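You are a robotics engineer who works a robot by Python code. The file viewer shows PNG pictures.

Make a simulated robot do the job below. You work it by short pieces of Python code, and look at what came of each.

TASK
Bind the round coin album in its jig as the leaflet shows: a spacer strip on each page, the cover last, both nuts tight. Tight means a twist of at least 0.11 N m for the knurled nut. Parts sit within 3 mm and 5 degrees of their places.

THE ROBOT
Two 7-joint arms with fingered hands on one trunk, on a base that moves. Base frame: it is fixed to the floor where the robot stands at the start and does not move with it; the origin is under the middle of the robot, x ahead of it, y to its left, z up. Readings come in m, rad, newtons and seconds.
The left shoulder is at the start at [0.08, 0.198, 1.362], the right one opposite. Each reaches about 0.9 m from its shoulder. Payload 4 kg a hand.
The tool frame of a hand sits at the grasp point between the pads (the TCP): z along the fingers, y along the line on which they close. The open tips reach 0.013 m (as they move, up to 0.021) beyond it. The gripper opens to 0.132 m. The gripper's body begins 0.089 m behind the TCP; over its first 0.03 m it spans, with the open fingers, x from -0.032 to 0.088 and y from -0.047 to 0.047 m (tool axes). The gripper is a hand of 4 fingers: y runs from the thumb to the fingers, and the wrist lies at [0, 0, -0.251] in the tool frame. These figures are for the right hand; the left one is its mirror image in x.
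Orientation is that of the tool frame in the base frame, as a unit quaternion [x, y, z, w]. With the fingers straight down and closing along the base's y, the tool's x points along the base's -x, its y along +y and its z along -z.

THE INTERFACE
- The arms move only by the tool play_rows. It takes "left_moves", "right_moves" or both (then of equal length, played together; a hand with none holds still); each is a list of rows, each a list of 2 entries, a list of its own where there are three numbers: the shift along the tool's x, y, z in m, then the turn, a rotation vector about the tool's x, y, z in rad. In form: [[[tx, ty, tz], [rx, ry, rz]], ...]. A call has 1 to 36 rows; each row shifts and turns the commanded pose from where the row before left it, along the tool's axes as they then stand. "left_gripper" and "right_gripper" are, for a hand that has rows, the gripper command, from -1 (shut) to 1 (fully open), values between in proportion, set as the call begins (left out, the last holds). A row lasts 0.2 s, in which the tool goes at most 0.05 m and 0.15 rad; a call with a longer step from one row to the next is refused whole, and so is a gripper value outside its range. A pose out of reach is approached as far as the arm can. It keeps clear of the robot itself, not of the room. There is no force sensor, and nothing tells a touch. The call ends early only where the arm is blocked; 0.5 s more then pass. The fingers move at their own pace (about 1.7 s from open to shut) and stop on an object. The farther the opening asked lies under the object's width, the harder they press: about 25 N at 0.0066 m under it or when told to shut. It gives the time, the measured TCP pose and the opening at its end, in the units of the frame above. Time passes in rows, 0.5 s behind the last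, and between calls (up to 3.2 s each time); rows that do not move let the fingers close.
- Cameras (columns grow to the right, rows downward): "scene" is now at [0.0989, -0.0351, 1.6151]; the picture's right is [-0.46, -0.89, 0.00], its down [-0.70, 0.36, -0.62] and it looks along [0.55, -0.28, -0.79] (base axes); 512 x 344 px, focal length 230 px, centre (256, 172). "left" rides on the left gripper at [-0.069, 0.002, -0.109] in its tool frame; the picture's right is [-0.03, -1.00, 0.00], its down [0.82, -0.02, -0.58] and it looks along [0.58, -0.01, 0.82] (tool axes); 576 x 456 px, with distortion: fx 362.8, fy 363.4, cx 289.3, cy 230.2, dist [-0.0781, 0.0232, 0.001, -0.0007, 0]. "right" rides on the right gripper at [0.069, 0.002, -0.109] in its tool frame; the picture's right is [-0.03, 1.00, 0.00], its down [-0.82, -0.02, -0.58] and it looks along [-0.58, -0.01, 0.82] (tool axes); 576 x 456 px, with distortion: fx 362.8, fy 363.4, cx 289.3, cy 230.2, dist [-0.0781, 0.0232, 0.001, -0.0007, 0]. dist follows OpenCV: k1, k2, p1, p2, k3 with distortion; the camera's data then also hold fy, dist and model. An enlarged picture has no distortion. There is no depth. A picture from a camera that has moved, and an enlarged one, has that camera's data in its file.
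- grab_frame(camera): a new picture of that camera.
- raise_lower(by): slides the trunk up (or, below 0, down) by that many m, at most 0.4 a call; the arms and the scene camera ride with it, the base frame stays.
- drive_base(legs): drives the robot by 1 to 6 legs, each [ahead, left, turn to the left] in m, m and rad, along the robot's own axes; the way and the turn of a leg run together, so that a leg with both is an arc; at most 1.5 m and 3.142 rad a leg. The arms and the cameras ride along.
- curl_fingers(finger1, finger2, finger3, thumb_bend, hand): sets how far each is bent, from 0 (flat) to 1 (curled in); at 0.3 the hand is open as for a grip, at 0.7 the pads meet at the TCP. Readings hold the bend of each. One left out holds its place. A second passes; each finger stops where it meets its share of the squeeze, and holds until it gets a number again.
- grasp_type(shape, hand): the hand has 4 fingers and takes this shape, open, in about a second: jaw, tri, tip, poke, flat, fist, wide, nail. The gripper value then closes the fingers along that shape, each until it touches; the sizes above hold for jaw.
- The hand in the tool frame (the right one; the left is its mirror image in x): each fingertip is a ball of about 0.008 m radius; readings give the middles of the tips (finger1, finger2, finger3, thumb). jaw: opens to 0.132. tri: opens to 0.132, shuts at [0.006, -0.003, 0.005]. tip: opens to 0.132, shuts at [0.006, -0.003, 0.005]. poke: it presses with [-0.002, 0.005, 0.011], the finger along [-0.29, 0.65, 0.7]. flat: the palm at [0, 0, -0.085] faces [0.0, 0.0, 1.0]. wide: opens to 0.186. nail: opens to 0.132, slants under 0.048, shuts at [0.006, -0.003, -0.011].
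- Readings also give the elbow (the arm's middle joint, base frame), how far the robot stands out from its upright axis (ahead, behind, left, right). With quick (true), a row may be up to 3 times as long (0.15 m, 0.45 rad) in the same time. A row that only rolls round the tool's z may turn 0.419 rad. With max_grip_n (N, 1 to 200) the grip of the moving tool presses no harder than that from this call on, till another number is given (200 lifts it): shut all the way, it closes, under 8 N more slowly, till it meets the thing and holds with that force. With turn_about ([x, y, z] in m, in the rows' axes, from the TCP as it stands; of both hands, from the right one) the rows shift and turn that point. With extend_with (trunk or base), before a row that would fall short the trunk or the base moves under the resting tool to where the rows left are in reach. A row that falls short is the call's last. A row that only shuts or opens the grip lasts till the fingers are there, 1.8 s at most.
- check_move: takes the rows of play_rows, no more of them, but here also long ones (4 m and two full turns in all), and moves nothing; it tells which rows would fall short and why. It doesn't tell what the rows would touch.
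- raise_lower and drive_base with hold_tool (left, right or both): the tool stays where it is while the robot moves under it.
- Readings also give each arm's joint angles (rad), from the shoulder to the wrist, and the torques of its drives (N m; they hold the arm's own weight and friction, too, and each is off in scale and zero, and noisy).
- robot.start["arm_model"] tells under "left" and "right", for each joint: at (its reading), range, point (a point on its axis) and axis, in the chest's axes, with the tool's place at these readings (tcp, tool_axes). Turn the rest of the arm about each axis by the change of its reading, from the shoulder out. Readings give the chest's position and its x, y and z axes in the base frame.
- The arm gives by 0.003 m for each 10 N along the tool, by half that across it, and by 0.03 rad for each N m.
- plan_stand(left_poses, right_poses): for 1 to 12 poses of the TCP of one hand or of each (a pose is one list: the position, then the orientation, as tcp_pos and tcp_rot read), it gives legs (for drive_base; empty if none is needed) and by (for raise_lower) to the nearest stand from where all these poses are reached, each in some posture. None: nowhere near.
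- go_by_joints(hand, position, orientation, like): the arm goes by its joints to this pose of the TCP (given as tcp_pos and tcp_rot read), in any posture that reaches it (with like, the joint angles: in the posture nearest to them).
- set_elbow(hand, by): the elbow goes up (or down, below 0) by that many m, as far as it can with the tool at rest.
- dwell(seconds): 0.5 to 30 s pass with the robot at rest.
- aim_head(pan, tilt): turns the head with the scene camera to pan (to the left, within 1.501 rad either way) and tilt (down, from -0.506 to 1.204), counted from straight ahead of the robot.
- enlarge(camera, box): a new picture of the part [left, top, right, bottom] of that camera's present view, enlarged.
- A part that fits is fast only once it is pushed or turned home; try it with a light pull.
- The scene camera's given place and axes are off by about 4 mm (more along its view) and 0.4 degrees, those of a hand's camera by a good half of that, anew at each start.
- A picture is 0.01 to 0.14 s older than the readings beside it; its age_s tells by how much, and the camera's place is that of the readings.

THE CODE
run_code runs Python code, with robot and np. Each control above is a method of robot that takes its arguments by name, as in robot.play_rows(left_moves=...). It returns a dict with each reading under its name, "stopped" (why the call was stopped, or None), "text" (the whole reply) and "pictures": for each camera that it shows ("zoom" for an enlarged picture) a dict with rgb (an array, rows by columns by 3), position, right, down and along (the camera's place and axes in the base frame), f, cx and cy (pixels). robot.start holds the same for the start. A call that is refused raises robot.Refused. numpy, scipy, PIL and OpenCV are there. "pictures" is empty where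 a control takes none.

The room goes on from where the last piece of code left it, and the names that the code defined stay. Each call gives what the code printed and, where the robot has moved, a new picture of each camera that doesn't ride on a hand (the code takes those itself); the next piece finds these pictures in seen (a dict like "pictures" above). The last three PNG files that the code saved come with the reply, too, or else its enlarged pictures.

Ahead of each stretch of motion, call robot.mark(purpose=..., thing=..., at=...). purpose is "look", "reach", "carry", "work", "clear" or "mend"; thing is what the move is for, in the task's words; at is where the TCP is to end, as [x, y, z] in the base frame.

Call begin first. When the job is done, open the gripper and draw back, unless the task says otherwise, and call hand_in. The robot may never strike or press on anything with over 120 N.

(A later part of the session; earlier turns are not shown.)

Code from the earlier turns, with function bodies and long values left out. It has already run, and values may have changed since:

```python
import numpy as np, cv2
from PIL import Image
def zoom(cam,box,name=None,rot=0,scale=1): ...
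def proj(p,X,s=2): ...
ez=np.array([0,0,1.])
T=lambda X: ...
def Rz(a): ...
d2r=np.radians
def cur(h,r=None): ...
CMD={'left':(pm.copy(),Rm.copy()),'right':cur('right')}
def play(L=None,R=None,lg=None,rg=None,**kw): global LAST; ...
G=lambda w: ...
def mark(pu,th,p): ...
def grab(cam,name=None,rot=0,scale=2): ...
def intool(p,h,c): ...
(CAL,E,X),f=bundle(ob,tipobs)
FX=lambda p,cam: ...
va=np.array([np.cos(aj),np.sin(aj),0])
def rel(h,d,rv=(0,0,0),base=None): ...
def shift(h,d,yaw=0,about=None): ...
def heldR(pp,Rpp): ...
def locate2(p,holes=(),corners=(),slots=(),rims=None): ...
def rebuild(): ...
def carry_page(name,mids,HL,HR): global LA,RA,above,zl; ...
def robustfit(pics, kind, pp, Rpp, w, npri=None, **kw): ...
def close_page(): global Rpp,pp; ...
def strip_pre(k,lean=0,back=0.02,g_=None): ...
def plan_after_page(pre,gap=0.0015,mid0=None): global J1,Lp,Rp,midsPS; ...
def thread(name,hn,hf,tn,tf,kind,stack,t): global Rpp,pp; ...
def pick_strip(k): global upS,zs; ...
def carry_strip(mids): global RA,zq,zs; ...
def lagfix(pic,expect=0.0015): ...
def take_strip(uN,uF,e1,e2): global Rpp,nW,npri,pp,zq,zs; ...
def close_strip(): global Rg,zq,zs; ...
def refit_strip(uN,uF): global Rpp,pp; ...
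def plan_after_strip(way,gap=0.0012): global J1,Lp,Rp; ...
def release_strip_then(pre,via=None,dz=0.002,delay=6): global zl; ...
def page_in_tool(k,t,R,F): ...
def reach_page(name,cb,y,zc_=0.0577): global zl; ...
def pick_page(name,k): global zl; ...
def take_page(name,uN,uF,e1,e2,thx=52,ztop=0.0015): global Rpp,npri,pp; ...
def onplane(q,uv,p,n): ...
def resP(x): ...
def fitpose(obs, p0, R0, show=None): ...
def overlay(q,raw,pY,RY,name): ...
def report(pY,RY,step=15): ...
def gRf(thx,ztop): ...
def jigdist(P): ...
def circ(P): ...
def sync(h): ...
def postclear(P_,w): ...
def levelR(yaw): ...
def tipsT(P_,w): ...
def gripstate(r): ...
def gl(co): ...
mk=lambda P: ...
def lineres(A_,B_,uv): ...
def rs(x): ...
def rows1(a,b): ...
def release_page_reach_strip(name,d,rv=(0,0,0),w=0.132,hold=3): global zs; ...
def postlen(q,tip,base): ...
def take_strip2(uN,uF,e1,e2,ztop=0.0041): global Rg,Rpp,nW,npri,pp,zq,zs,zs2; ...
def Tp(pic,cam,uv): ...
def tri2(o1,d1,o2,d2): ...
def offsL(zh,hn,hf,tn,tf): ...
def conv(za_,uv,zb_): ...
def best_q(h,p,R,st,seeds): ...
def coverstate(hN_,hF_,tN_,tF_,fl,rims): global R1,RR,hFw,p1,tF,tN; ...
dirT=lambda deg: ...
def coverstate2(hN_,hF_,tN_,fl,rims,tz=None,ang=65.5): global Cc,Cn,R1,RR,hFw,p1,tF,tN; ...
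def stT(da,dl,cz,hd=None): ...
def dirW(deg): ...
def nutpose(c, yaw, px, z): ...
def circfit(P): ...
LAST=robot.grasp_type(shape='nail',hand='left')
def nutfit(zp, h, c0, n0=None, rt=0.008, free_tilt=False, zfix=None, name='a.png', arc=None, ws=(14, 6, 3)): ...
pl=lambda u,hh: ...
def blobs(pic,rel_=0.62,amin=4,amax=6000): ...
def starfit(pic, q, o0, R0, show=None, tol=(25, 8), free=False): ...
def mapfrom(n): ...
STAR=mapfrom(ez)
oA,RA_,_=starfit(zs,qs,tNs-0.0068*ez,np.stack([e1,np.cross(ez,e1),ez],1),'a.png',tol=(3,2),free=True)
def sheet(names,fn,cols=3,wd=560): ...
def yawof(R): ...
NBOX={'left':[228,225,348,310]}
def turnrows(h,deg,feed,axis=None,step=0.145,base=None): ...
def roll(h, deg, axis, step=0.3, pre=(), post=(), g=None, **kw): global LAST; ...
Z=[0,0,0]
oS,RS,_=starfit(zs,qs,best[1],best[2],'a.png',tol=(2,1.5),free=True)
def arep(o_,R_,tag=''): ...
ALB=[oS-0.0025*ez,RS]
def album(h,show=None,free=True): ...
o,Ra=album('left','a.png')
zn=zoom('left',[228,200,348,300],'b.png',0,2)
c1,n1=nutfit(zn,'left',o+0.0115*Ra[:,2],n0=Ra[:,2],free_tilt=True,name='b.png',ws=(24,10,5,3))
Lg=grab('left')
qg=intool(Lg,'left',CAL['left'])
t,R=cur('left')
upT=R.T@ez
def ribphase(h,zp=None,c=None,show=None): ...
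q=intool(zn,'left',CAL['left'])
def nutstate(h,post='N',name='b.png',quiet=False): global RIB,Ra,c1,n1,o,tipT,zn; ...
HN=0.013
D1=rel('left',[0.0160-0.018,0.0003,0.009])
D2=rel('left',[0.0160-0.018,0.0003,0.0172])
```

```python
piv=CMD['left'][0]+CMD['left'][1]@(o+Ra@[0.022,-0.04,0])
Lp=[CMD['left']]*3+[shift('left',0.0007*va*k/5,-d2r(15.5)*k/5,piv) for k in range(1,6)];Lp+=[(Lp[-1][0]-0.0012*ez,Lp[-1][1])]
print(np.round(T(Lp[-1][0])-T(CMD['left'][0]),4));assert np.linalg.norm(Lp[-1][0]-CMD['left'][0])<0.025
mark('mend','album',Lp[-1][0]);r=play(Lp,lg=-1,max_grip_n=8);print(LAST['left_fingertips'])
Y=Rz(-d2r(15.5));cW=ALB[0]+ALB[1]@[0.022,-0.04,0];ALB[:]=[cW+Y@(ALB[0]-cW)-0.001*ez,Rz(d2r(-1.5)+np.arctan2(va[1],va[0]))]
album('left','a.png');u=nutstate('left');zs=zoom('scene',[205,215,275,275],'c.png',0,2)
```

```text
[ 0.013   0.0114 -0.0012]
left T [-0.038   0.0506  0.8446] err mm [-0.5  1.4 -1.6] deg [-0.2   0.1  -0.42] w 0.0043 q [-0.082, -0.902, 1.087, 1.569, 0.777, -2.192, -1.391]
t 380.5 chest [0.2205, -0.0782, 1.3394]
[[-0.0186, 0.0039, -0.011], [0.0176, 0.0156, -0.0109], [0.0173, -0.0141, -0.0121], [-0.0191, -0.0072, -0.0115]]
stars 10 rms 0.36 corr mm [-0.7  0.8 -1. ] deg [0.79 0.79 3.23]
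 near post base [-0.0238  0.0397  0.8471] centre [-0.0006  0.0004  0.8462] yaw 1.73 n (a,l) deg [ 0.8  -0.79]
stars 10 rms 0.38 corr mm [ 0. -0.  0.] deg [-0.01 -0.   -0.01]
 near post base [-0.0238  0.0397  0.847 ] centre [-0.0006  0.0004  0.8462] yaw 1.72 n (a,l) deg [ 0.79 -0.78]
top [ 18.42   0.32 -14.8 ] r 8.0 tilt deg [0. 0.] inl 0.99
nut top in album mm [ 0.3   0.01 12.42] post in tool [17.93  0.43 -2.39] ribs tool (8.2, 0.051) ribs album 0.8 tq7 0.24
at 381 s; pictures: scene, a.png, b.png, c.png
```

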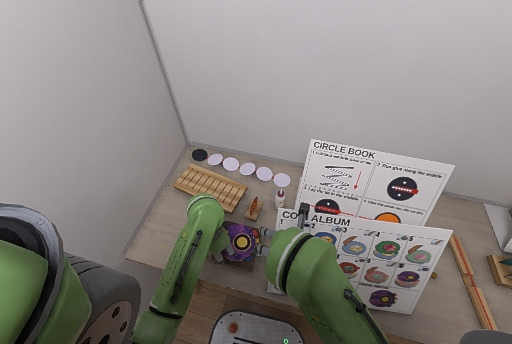

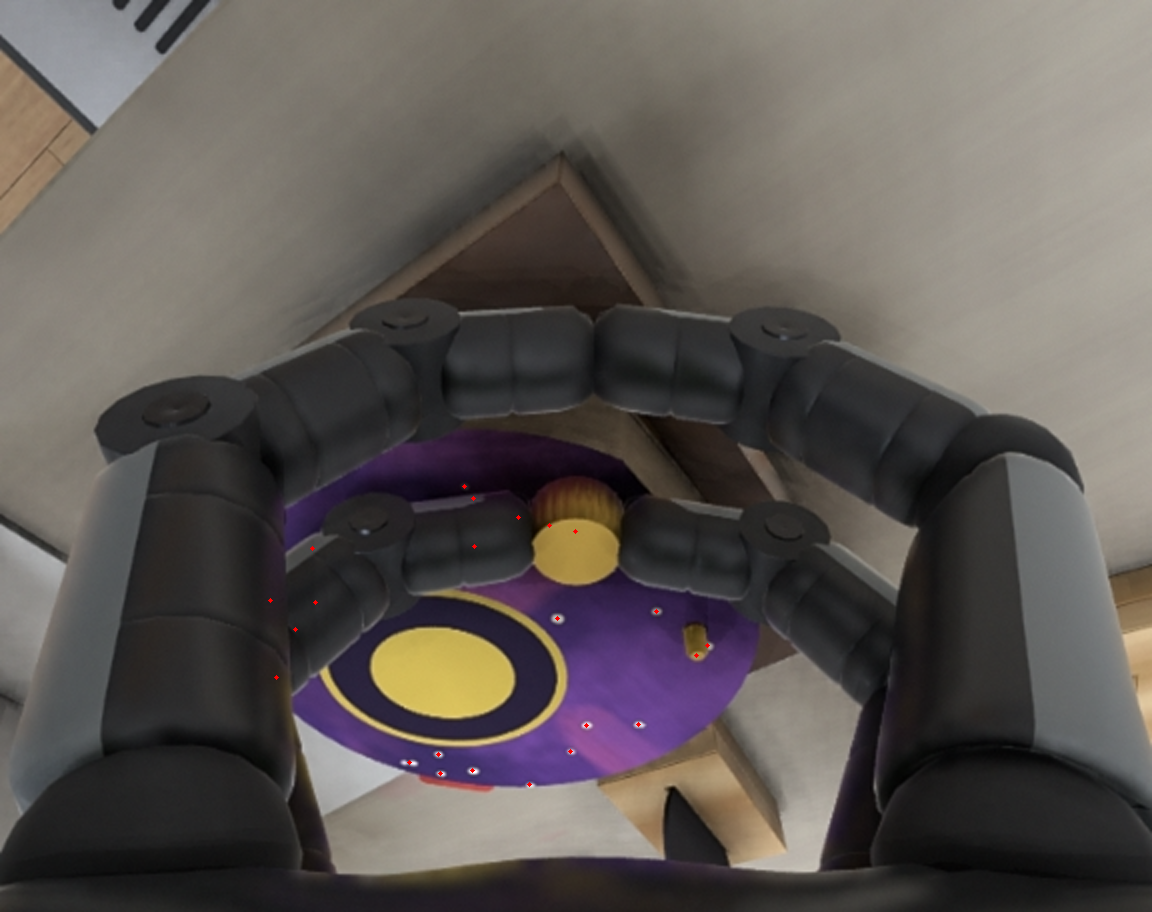

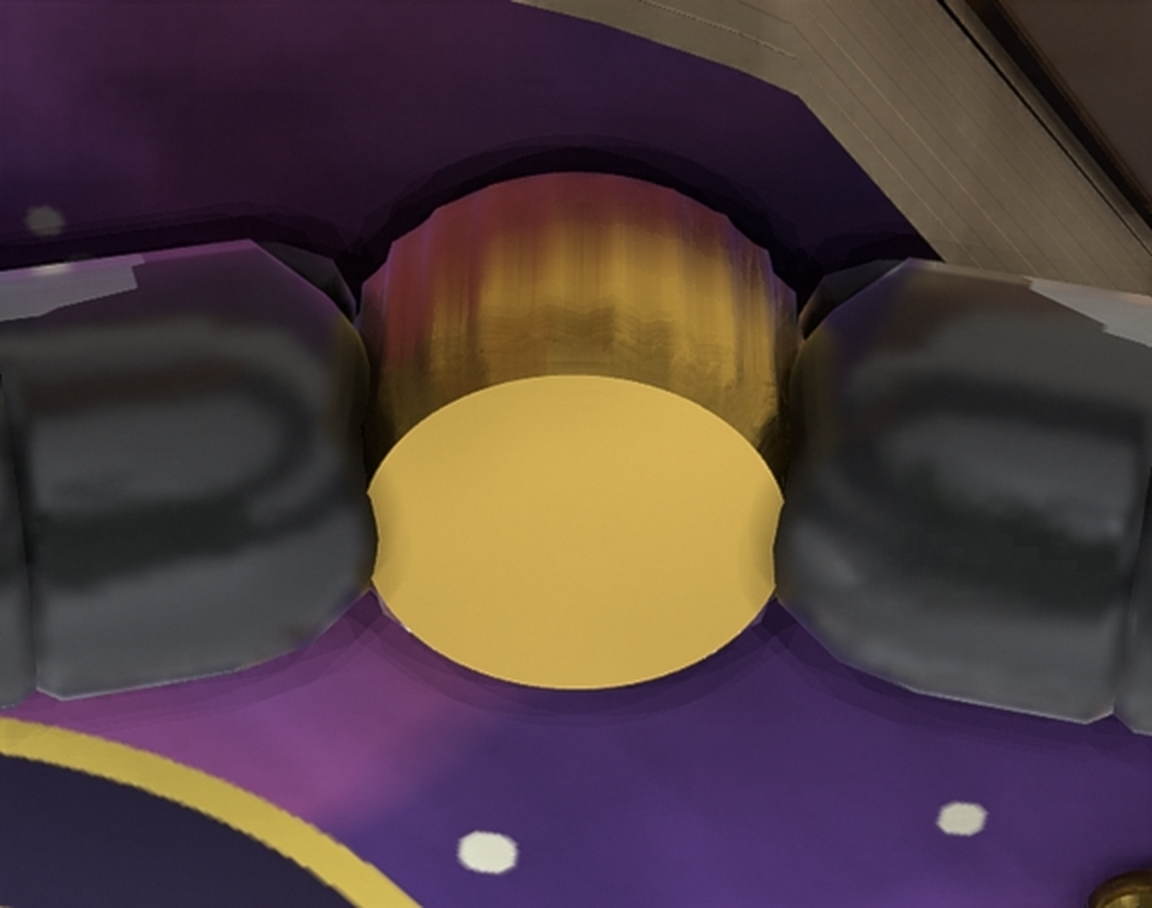

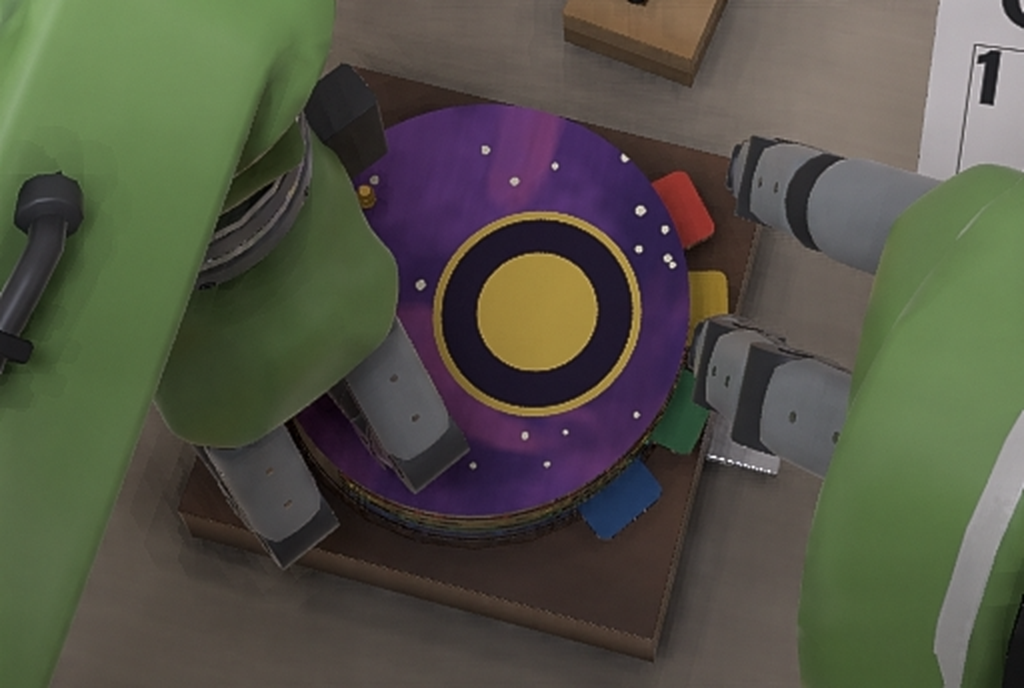

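```python
zl=zoom('left',[290,195,380,265],'a.png',0,2);z3_=zoom('scene',[222,254,252,268],'b.png',0,2)
qs=FX(zs,'scene');oS,RS,_=starfit(zs,qs,ALB[0]+0.003*ez,ALB[1],None,tol=(4,2,1.5),free=True);arep(oS,RS,'scene');arep(oA,RA_,'scene before')
zr3=zoom('right',[130,140,210,210],'c.png',0,2)
```

```text
stars 11 rms 0.14 corr mm [-0.7  0.   3.4] deg [ 0.28 -0.29  0.01]
scene near post base [-0.0244  0.0395  0.8534] centre [-0.0012  0.0002  0.8525] yaw 1.72 n (a,l) deg [ 0.51 -1.06]
scene before near post base [-0.0208  0.042   0.8507] centre [-0.0011  0.0008  0.8504] yaw -3.31 n (a,l) deg [-0.16 -0.53]
at 381 s; pictures: a.png, b.png, c.png
```

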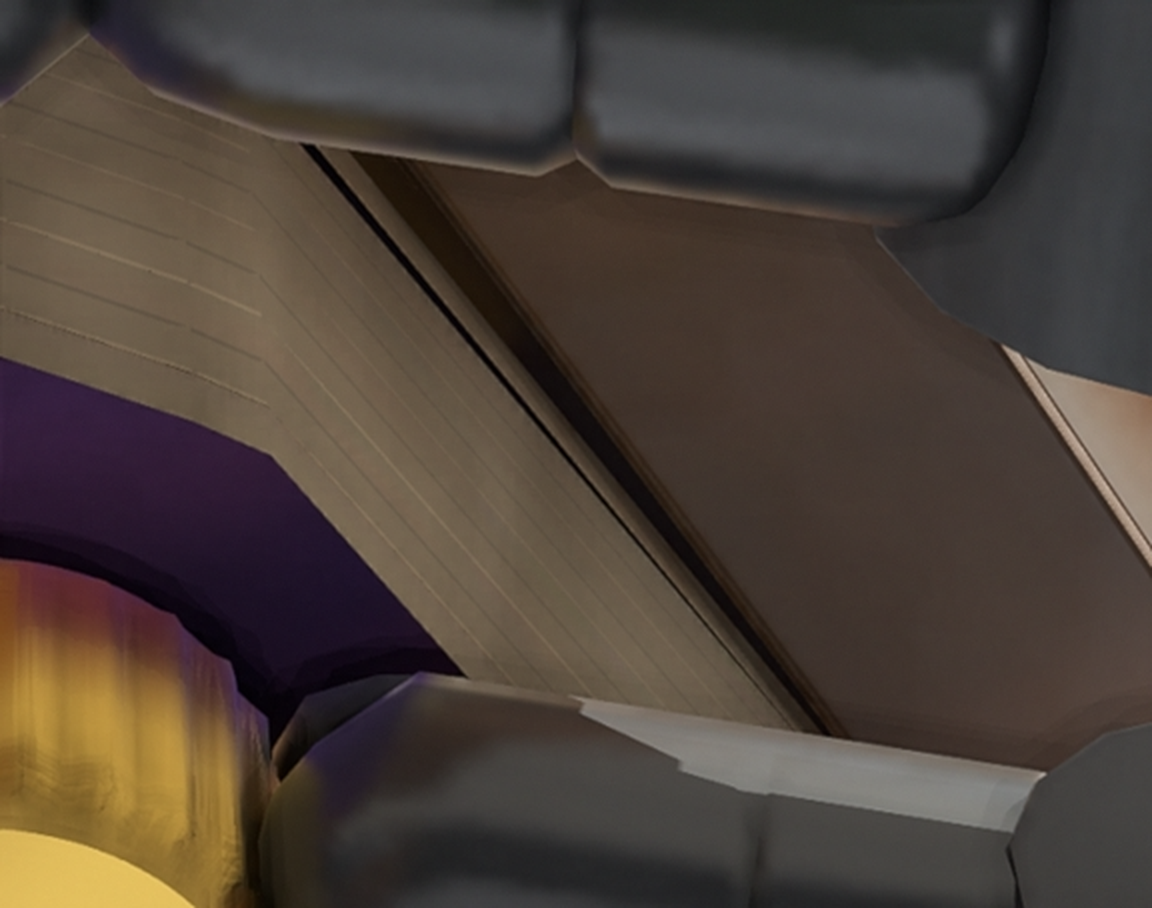

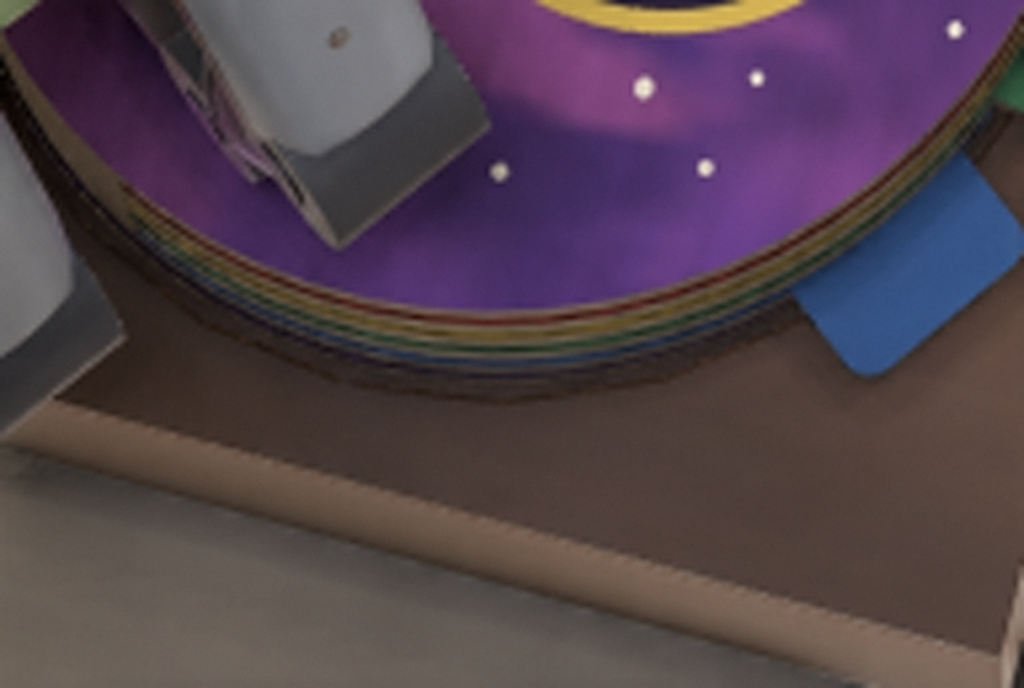

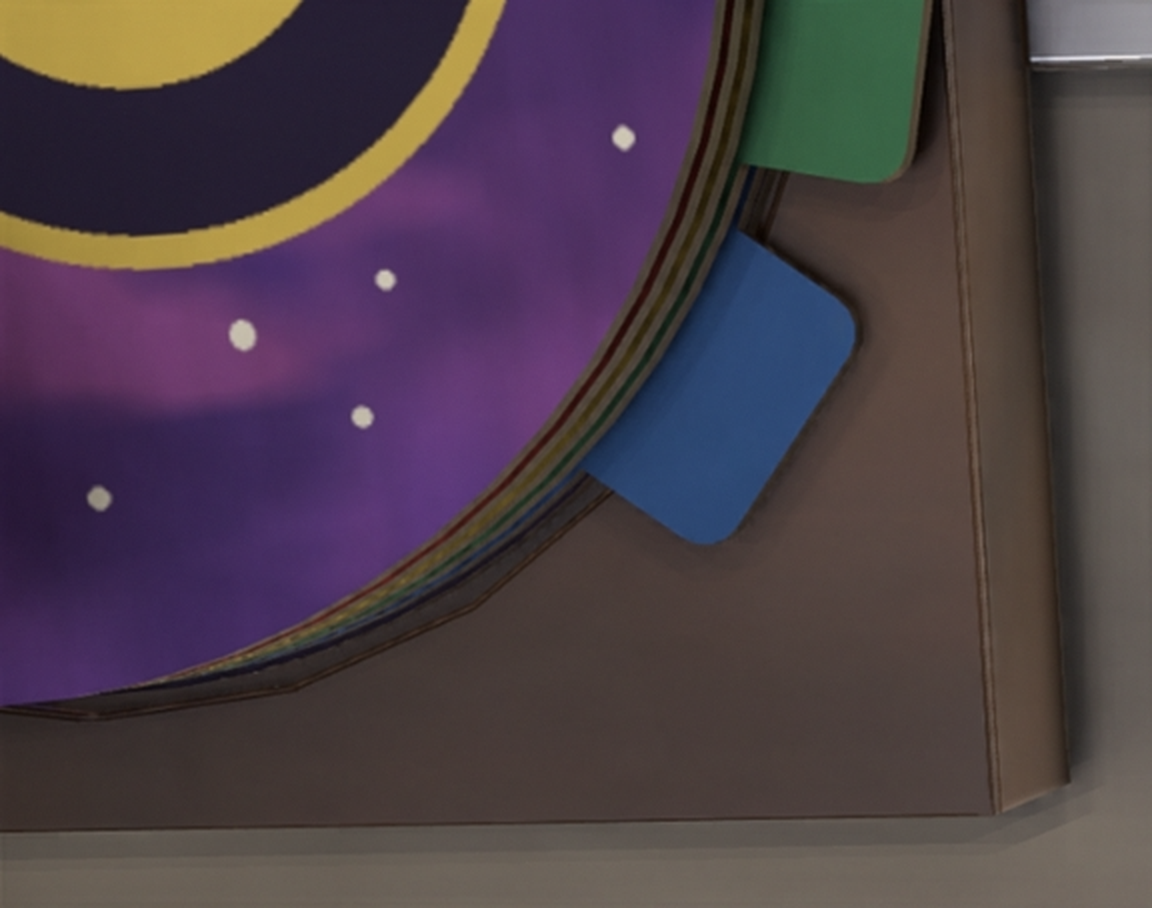

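```python
import inspect
print(NBOX,HN)
grab('left','a.png',0,2)
zoom('scene',[205,215,275,275],'b.png',0,2)
```

```text
{'left': [228, 225, 348, 310]} 0.013
at 381 s; pictures: a.png, b.png
```

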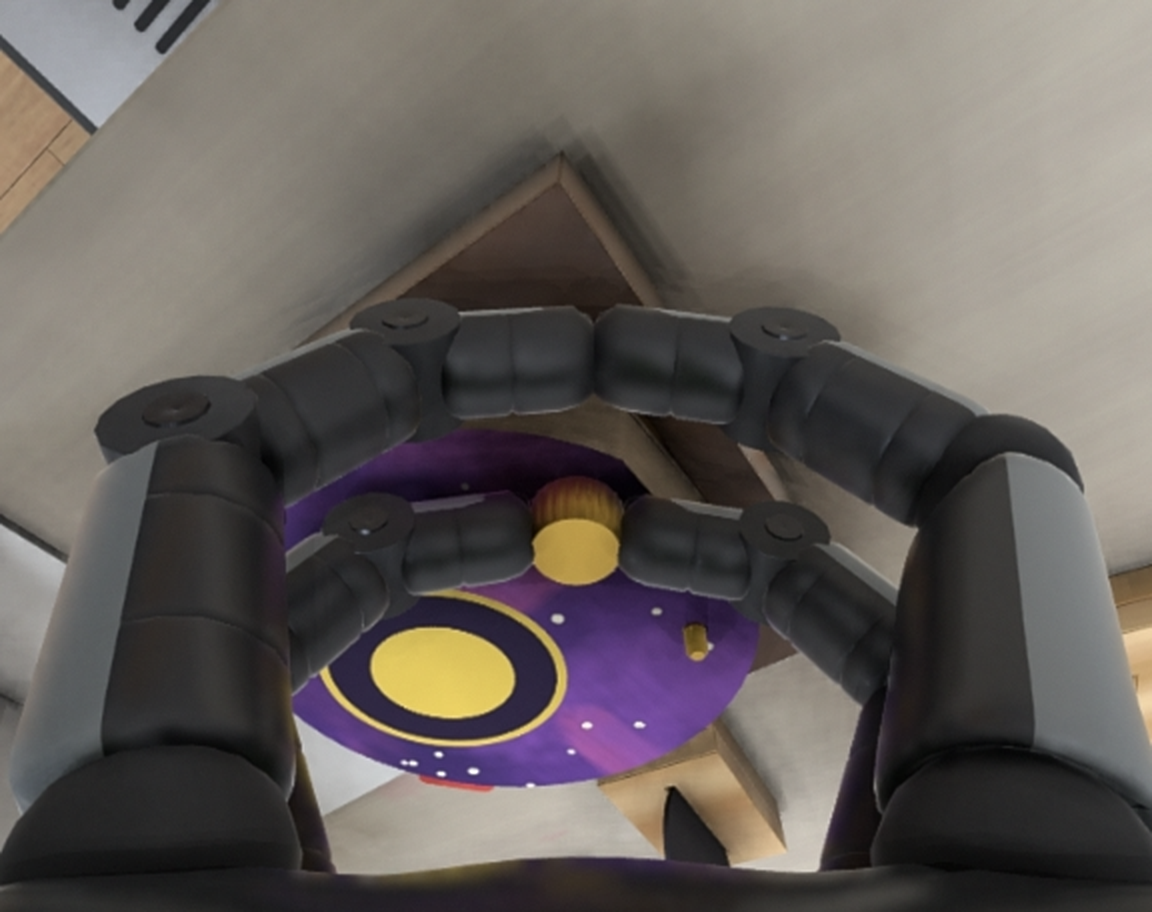

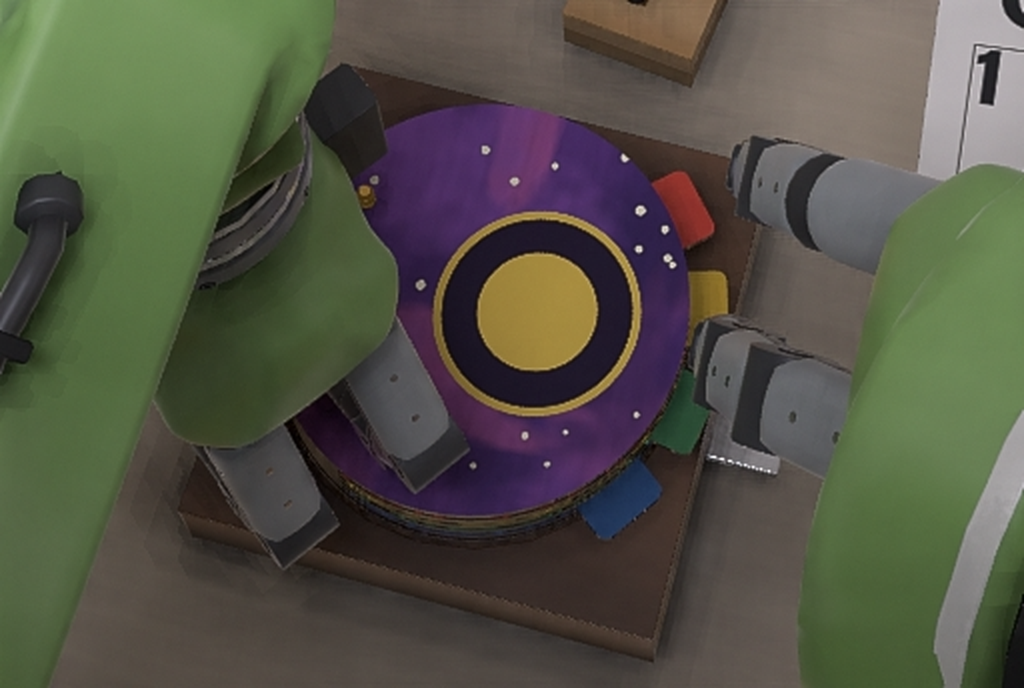

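```python
u=nutstate('left')
```

```text
stars 10 rms 0.36 corr mm [-0.  0. -0.] deg [-0.    0.01  0.02]
 near post base [-0.0238  0.0397  0.847 ] centre [-0.0006  0.0004  0.8462] yaw 1.74 n (a,l) deg [ 0.8  -0.78]
top [ 18.43   0.32 -14.8 ] r 8.0 tilt deg [0. 0.] inl 0.99
nut top in album mm [ 0.34  0.01 12.39] post in tool [17.91  0.46 -2.41] ribs tool (8.2, 0.049) ribs album 0.9 tq7 0.24
at 381 s; pictures: b.png
```

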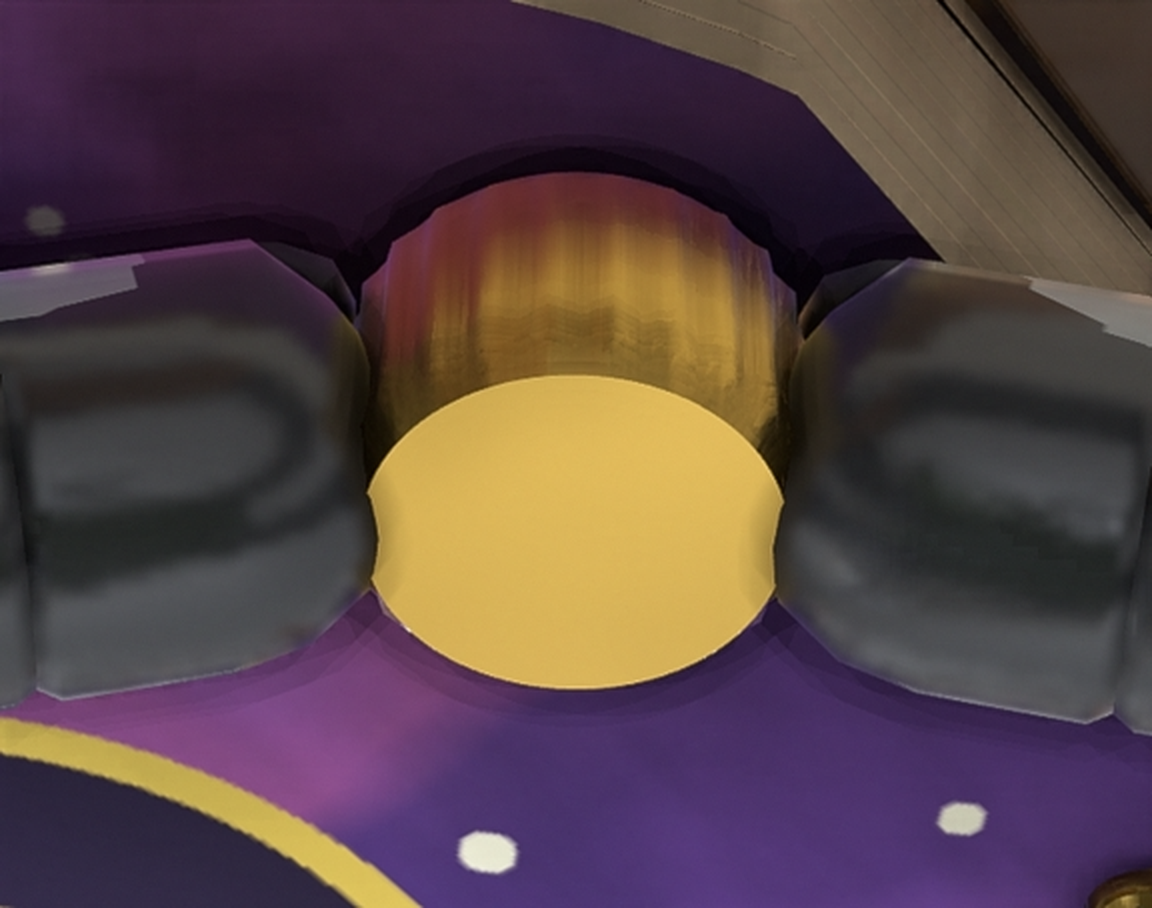

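```python
print('cmd-cur',np.round((CMD['left'][0]-cur('left')[0])*1e3,1))
r=roll('left',22.5,[0.018,0.0003,0],step=0.1,pre=[[0,0,0.0005],[0,0,0.0005],Z],post=[Z],g=-1,max_grip_n=200)
print(r['left_fingertips'],r['left_bend'],r['left_joint torques'])
u=nutstate('left')
zoom('scene',[205,215,275,275],'a.png',0,2)
```

```text
cmd-cur [ 0.5 -1.4  1.6]
left t 382.5 yaw -58.2 err mm [1.4 0.9 0.2] deg [-0.18  0.14 -0.18] tips [[0.018, 0.0138, -0.0117], [0.0173, -0.0141, -0.0121]] q7 -1.773 tq [0.74, 0.58, 0.28]
[[-0.0176, 0.0027, -0.0127], [0.018, 0.0138, -0.0117], [0.0173, -0.0141, -0.0121], [-0.0186, -0.0063, -0.0128]] [0.77, 0.72, 0.72, 0.87] [-1.13, 1.89, 8.06, 6.54, 0.74, 0.58, 0.28]
stars 12 rms 0.28 corr mm [ 0.7 -1.8 -1.1] deg [-0.01  0.04 -0.1 ]
 near post base [-0.0218  0.0401  0.8482] centre [0.0013 0.0007 0.8473] yaw 1.63 n (a,l) deg [ 0.84 -0.76]
top [ 18.5    0.15 -15.04] r 8.0 tilt deg [0. 0.] inl 1.0
nut top in album mm [ 0.38 -0.19 12.33] post in tool [17.88  0.41 -2.72] ribs tool (7.0, 0.052) ribs album 6.8 tq7 0.28
at 383 s; pictures: scene, b.png, a.png
```

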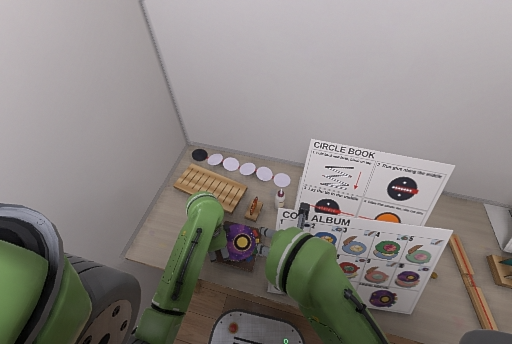

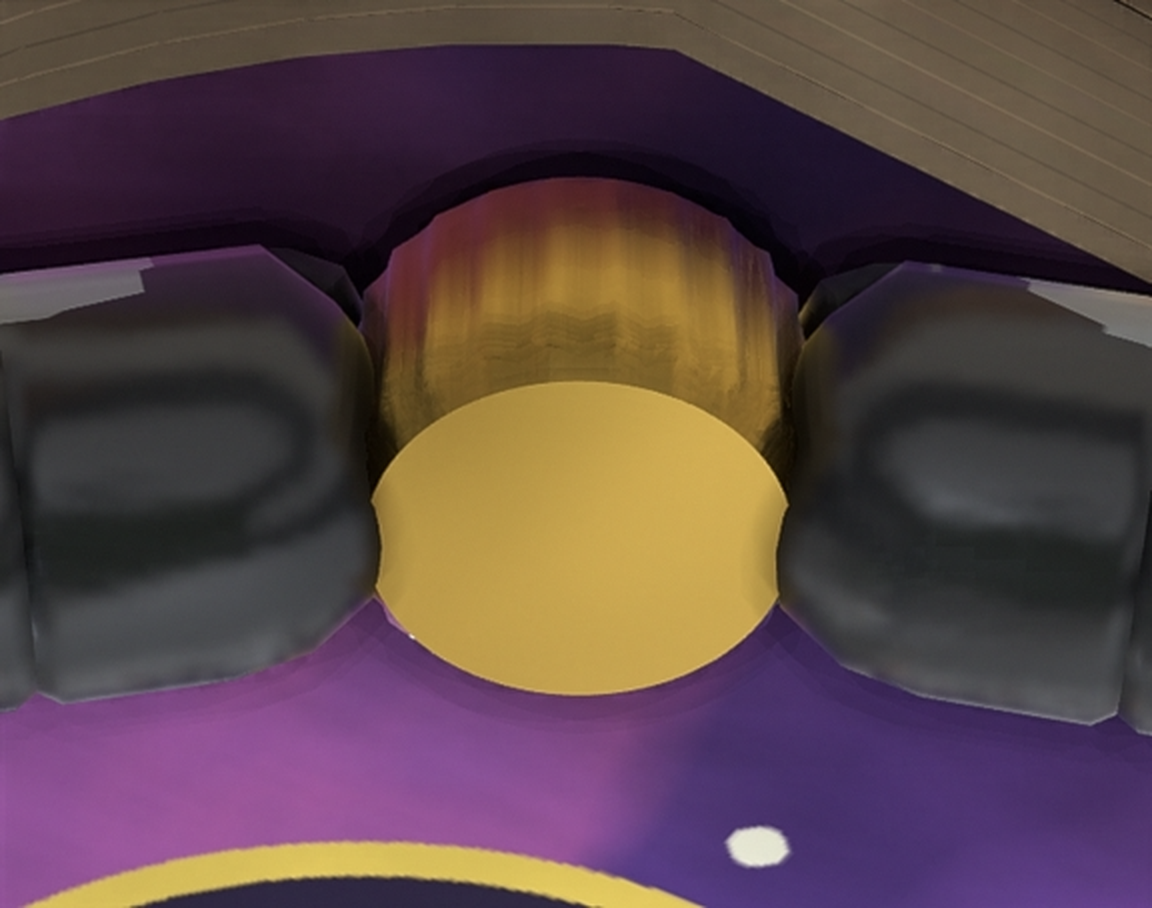

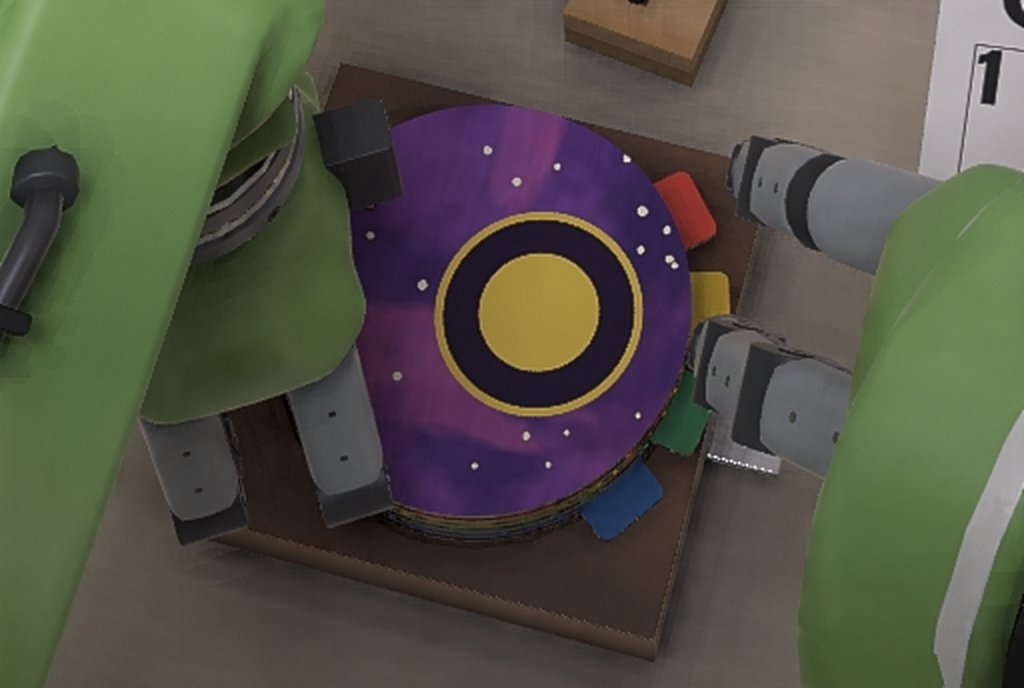

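```python
def rewind(h,to,px=0.018,post='N',lift=0.002,down=0.0015,dxy=(0,0)):
    deg=yawof(CMD[h][1])-to
    r=roll(h,deg,[tipT[0],tipT[1],0],step=0.28,pre=[Z,[0,0,-lift]],post=[[dxy[0],dxy[1],down]],g=G(0.027),max_grip_n=200,quick=True)
    return r
r=rewind('left',52)
u=nutstate('left');print(r['left_fingertips'])
grab('left','a.png',0,2);
```

```text
left t 385.6 yaw 52.0 err mm [-0.3 -1.5  0.7] deg [ 0.11  0.03 -0.01] tips [[0.0182, 0.0211, -0.0118], [0.0175, -0.0221, -0.0114]] q7 0.168 tq [-0.06, -0.01, 0.18]
stars 15 rms 0.89 corr mm [-2.4 -0.1  0.3] deg [-0.4  -0.49  0.32]
 near post base [-0.0235  0.0382  0.8478] centre [-0.0001 -0.001   0.8475] yaw 1.95 n (a,l) deg [ 0.33 -0.38]
top [ 19.53  -1.04 -12.85] r 8.0 tilt deg [-0. -0.] inl 0.98
nut top in album mm [ 0.7   1.26 11.41] post in tool [18.13 -0.84 -1.44] ribs tool (12.2, 0.051) ribs album 7.2 tq7 0.18
[[-0.0179, 0.0208, -0.0093], [0.0182, 0.0211, -0.0118], [0.0175, -0.0221, -0.0114], [-0.0179, -0.0207, -0.0107]]
at 386 s; pictures: scene, b.png, a.png
```

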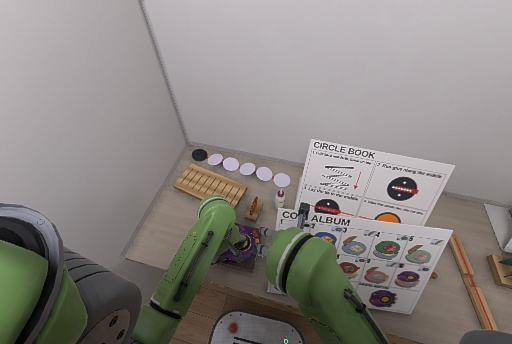

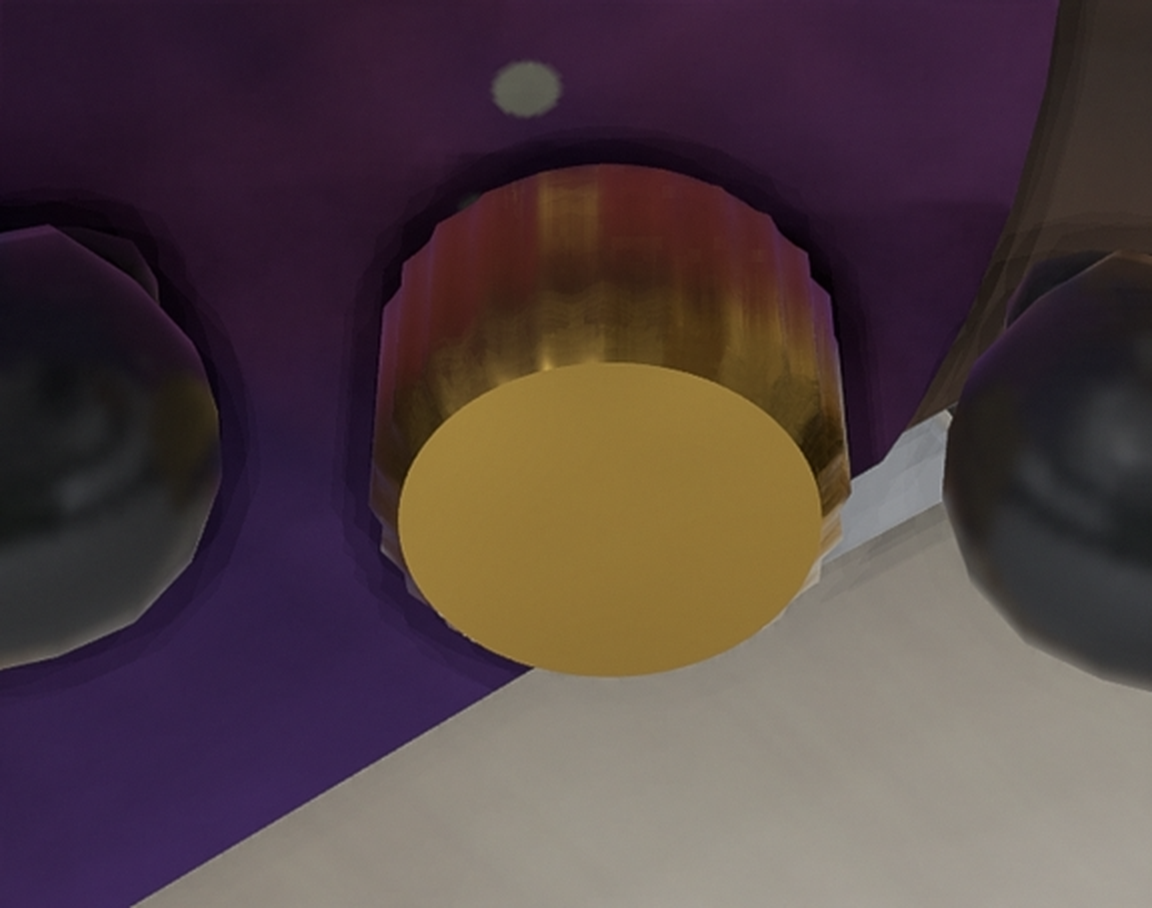

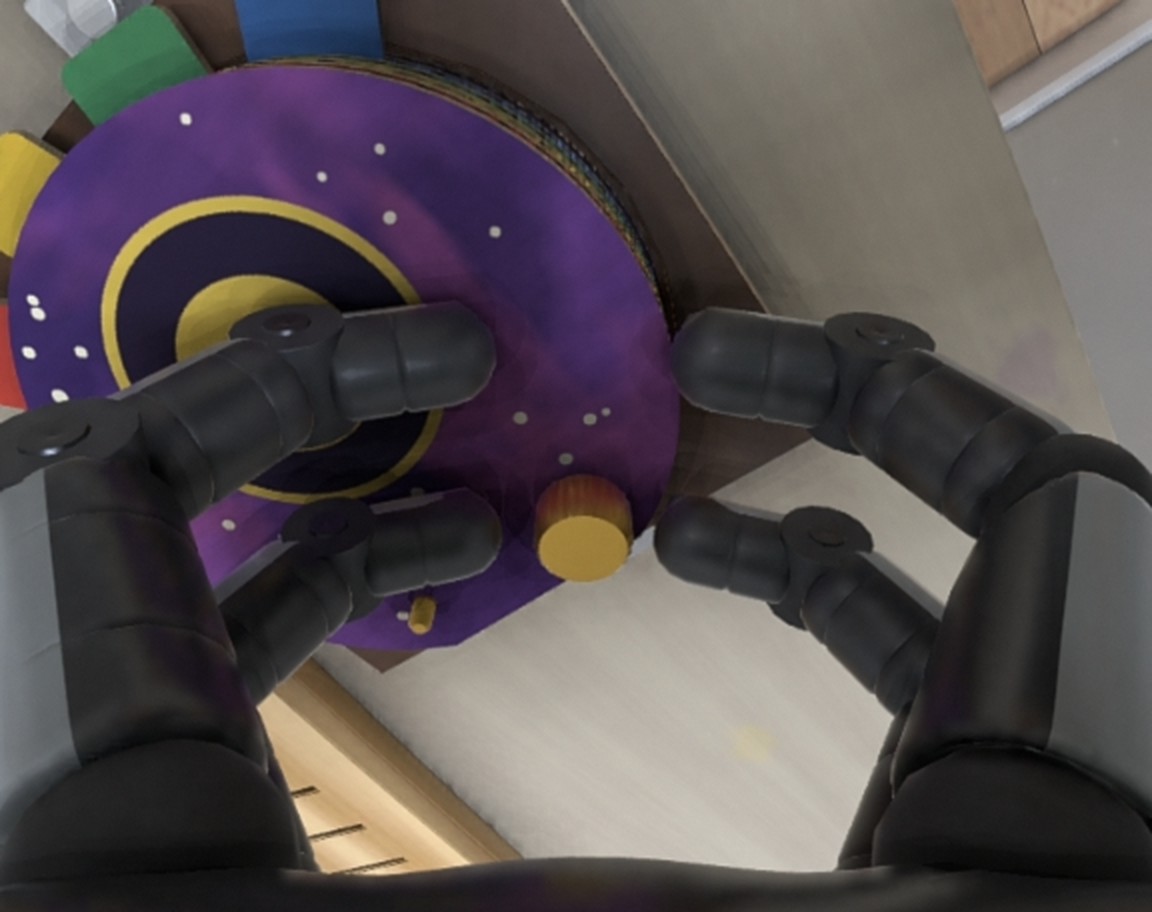

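```python
def hray(h,post='N'):
    cam=np.array(intool(zn,h,CAL[h])['position']) if 'position' in intool(zn,h,CAL[h]) else None
    d=c1-cam;d/=np.linalg.norm(d);A=np.c_[d,-Ra[:,2]];s=np.linalg.lstsq(A,tipT-cam,rcond=None)[0]
    print('height by ray',round(s[1]*1e3,2),'miss',np.round((cam+s[0]*d-tipT-s[1]*Ra[:,2])*1e3,2));return s[1]
hray('left')
def stroke(h,deg,corr,axis,feed=0.0003,n=200):
    if np.linalg.norm(corr)>0.0007:
        p=rel(h,corr);mark('reach','knurled nut',p[0]);play(**{h[0].upper():[p]})
    return roll(h,deg,axis,step=0.145,pre=[Z,Z,[0,0,feed]],g=-1,max_grip_n=n)
r=stroke('left',109,[0.0007,-0.0008,0.0013],[0.018,0,0])
u=nutstate('left');hray('left');print(r['left_fingertips'])
zoom('scene',[205,215,275,275],'a.png',0,2);
```

```text
height by ray 12.98 miss [-0.01 -0.24 -0.  ]
left T [-0.0348  0.0261  0.8437] err mm [-0.4  0.2 -0.7] deg [-0.11 -0.03 -0.26] w 0.0274 q [-0.183, -1.04, 1.335, 1.368, 0.686, -2.042, 0.154]
t 386.2 chest [0.2205, -0.0783, 1.3394]
left t 391.6 yaw -57.2 err mm [ 4.6 -3.3  5.2] deg [-0.37 -0.29 -0.19] tips [[0.018, 0.0069, -0.0149], [0.0176, -0.0074, -0.0144]] q7 -1.777 tq [-1.52, -2.15, -0.09]
stars 2 rms 0.27 corr mm [  0.1  30.  -13.1] deg [-0.01 -0.01 20.03]
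 near post base [-0.0487  0.0219  0.8609] centre [-0.0133 -0.007   0.8605] yaw 21.98 n (a,l) deg [ 0.32 -0.37]
top [ 15.56  34.8  -24.59] r 8.0 tilt deg [0. 0.] inl 0.0
nut top in album mm [ 0.  0. 13.] post in tool [ 15.35  34.86 -11.6 ] ribs tool (7.1, 0.0) ribs album 11.3 tq7 -0.09
height by ray 13.0 miss [-0. -0.  0.]
[[-0.017, 0.008, -0.0093], [0.018, 0.0069, -0.0149], [0.0176, -0.0074, -0.0144], [-0.0188, -0.0065, -0.0095]]
at 392 s; pictures: scene, b.png, a.png
```

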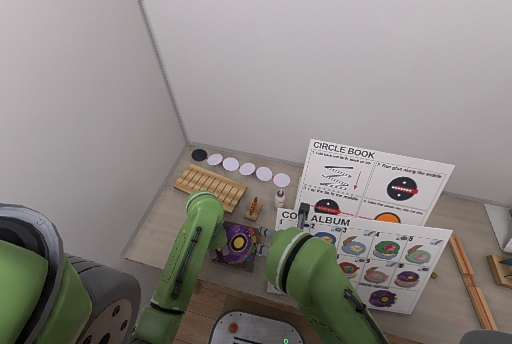

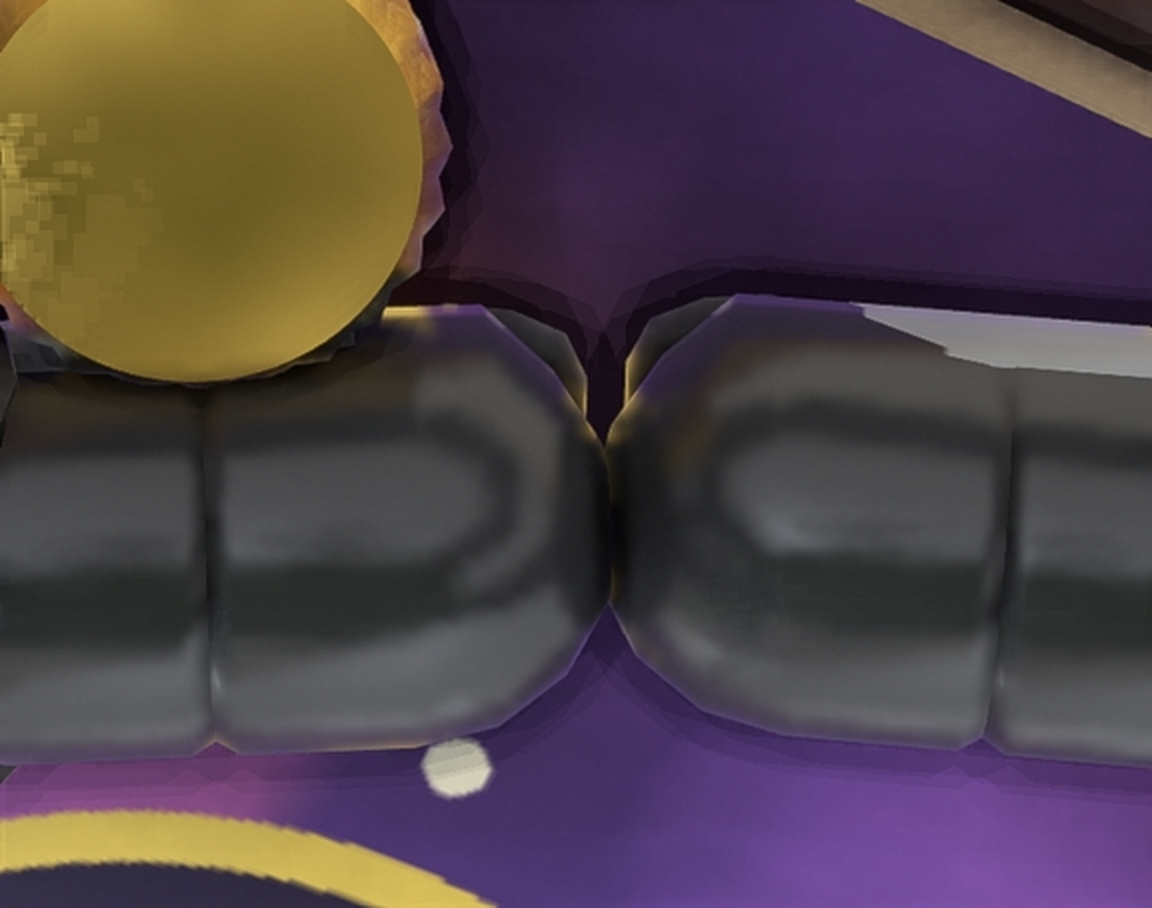

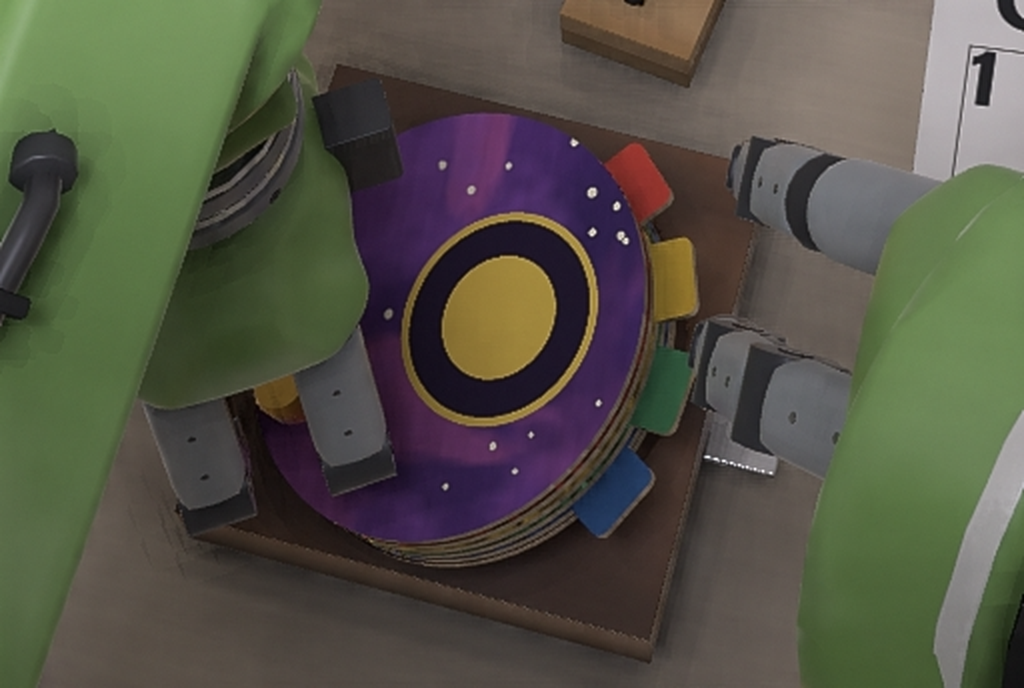

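```python
pl=grab('left','a.png',0,2)
pr=grab('right','b.png',0,2)
ps=zoom('scene',[205,215,275,275],'c.png',0,2)
print(LAST['left_fingertips'],LAST['left_bend'],LAST['left_joint torques'],T(cur('left')[0]),T(CMD['left'][0]))
print(STAR)
```

```text
[[-0.017, 0.008, -0.0093], [0.018, 0.0069, -0.0149], [0.0176, -0.0074, -0.0144], [-0.0188, -0.0065, -0.0095]] [0.74, 0.76, 0.76, 0.63] [0.29, -4.81, 1.99, 2.09, -1.52, -2.15, -0.09] [-0.0276  0.0536  0.8493] [-0.0331  0.0553  0.8441]
[[ 0.0504 -0.      0.    ]
 [ 0.0337 -0.0032  0.    ]
 [ 0.0667 -0.0293  0.    ]
 [ 0.0008 -0.0069  0.    ]
 [-0.0044 -0.0105  0.    ]
 [ 0.0231 -0.022   0.    ]
 [ 0.0593 -0.0402  0.    ]
 [-0.0132 -0.0145  0.    ]
 [-0.0163 -0.0139  0.    ]
 [-0.0036 -0.0224  0.    ]
 [ 0.0665 -0.0506  0.    ]
 [ 0.0734 -0.0698  0.    ]
 [ 0.0588 -0.078   0.    ]
 [-0.0224 -0.05    0.    ]
 [ 0.0474 -0.0802  0.    ]
 [ 0.0549 -0.0862  0.    ]
 [-0.0114 -0.0617  0.    ]
 [ 0.046  -0.0895  0.    ]
 [-0.0175 -0.0695  0.    ]
 [-0.008  -0.0723  0.    ]
 [ 0.0011 -0.0901  0.    ]]
at 392 s; pictures: a.png, b.png, c.png
```

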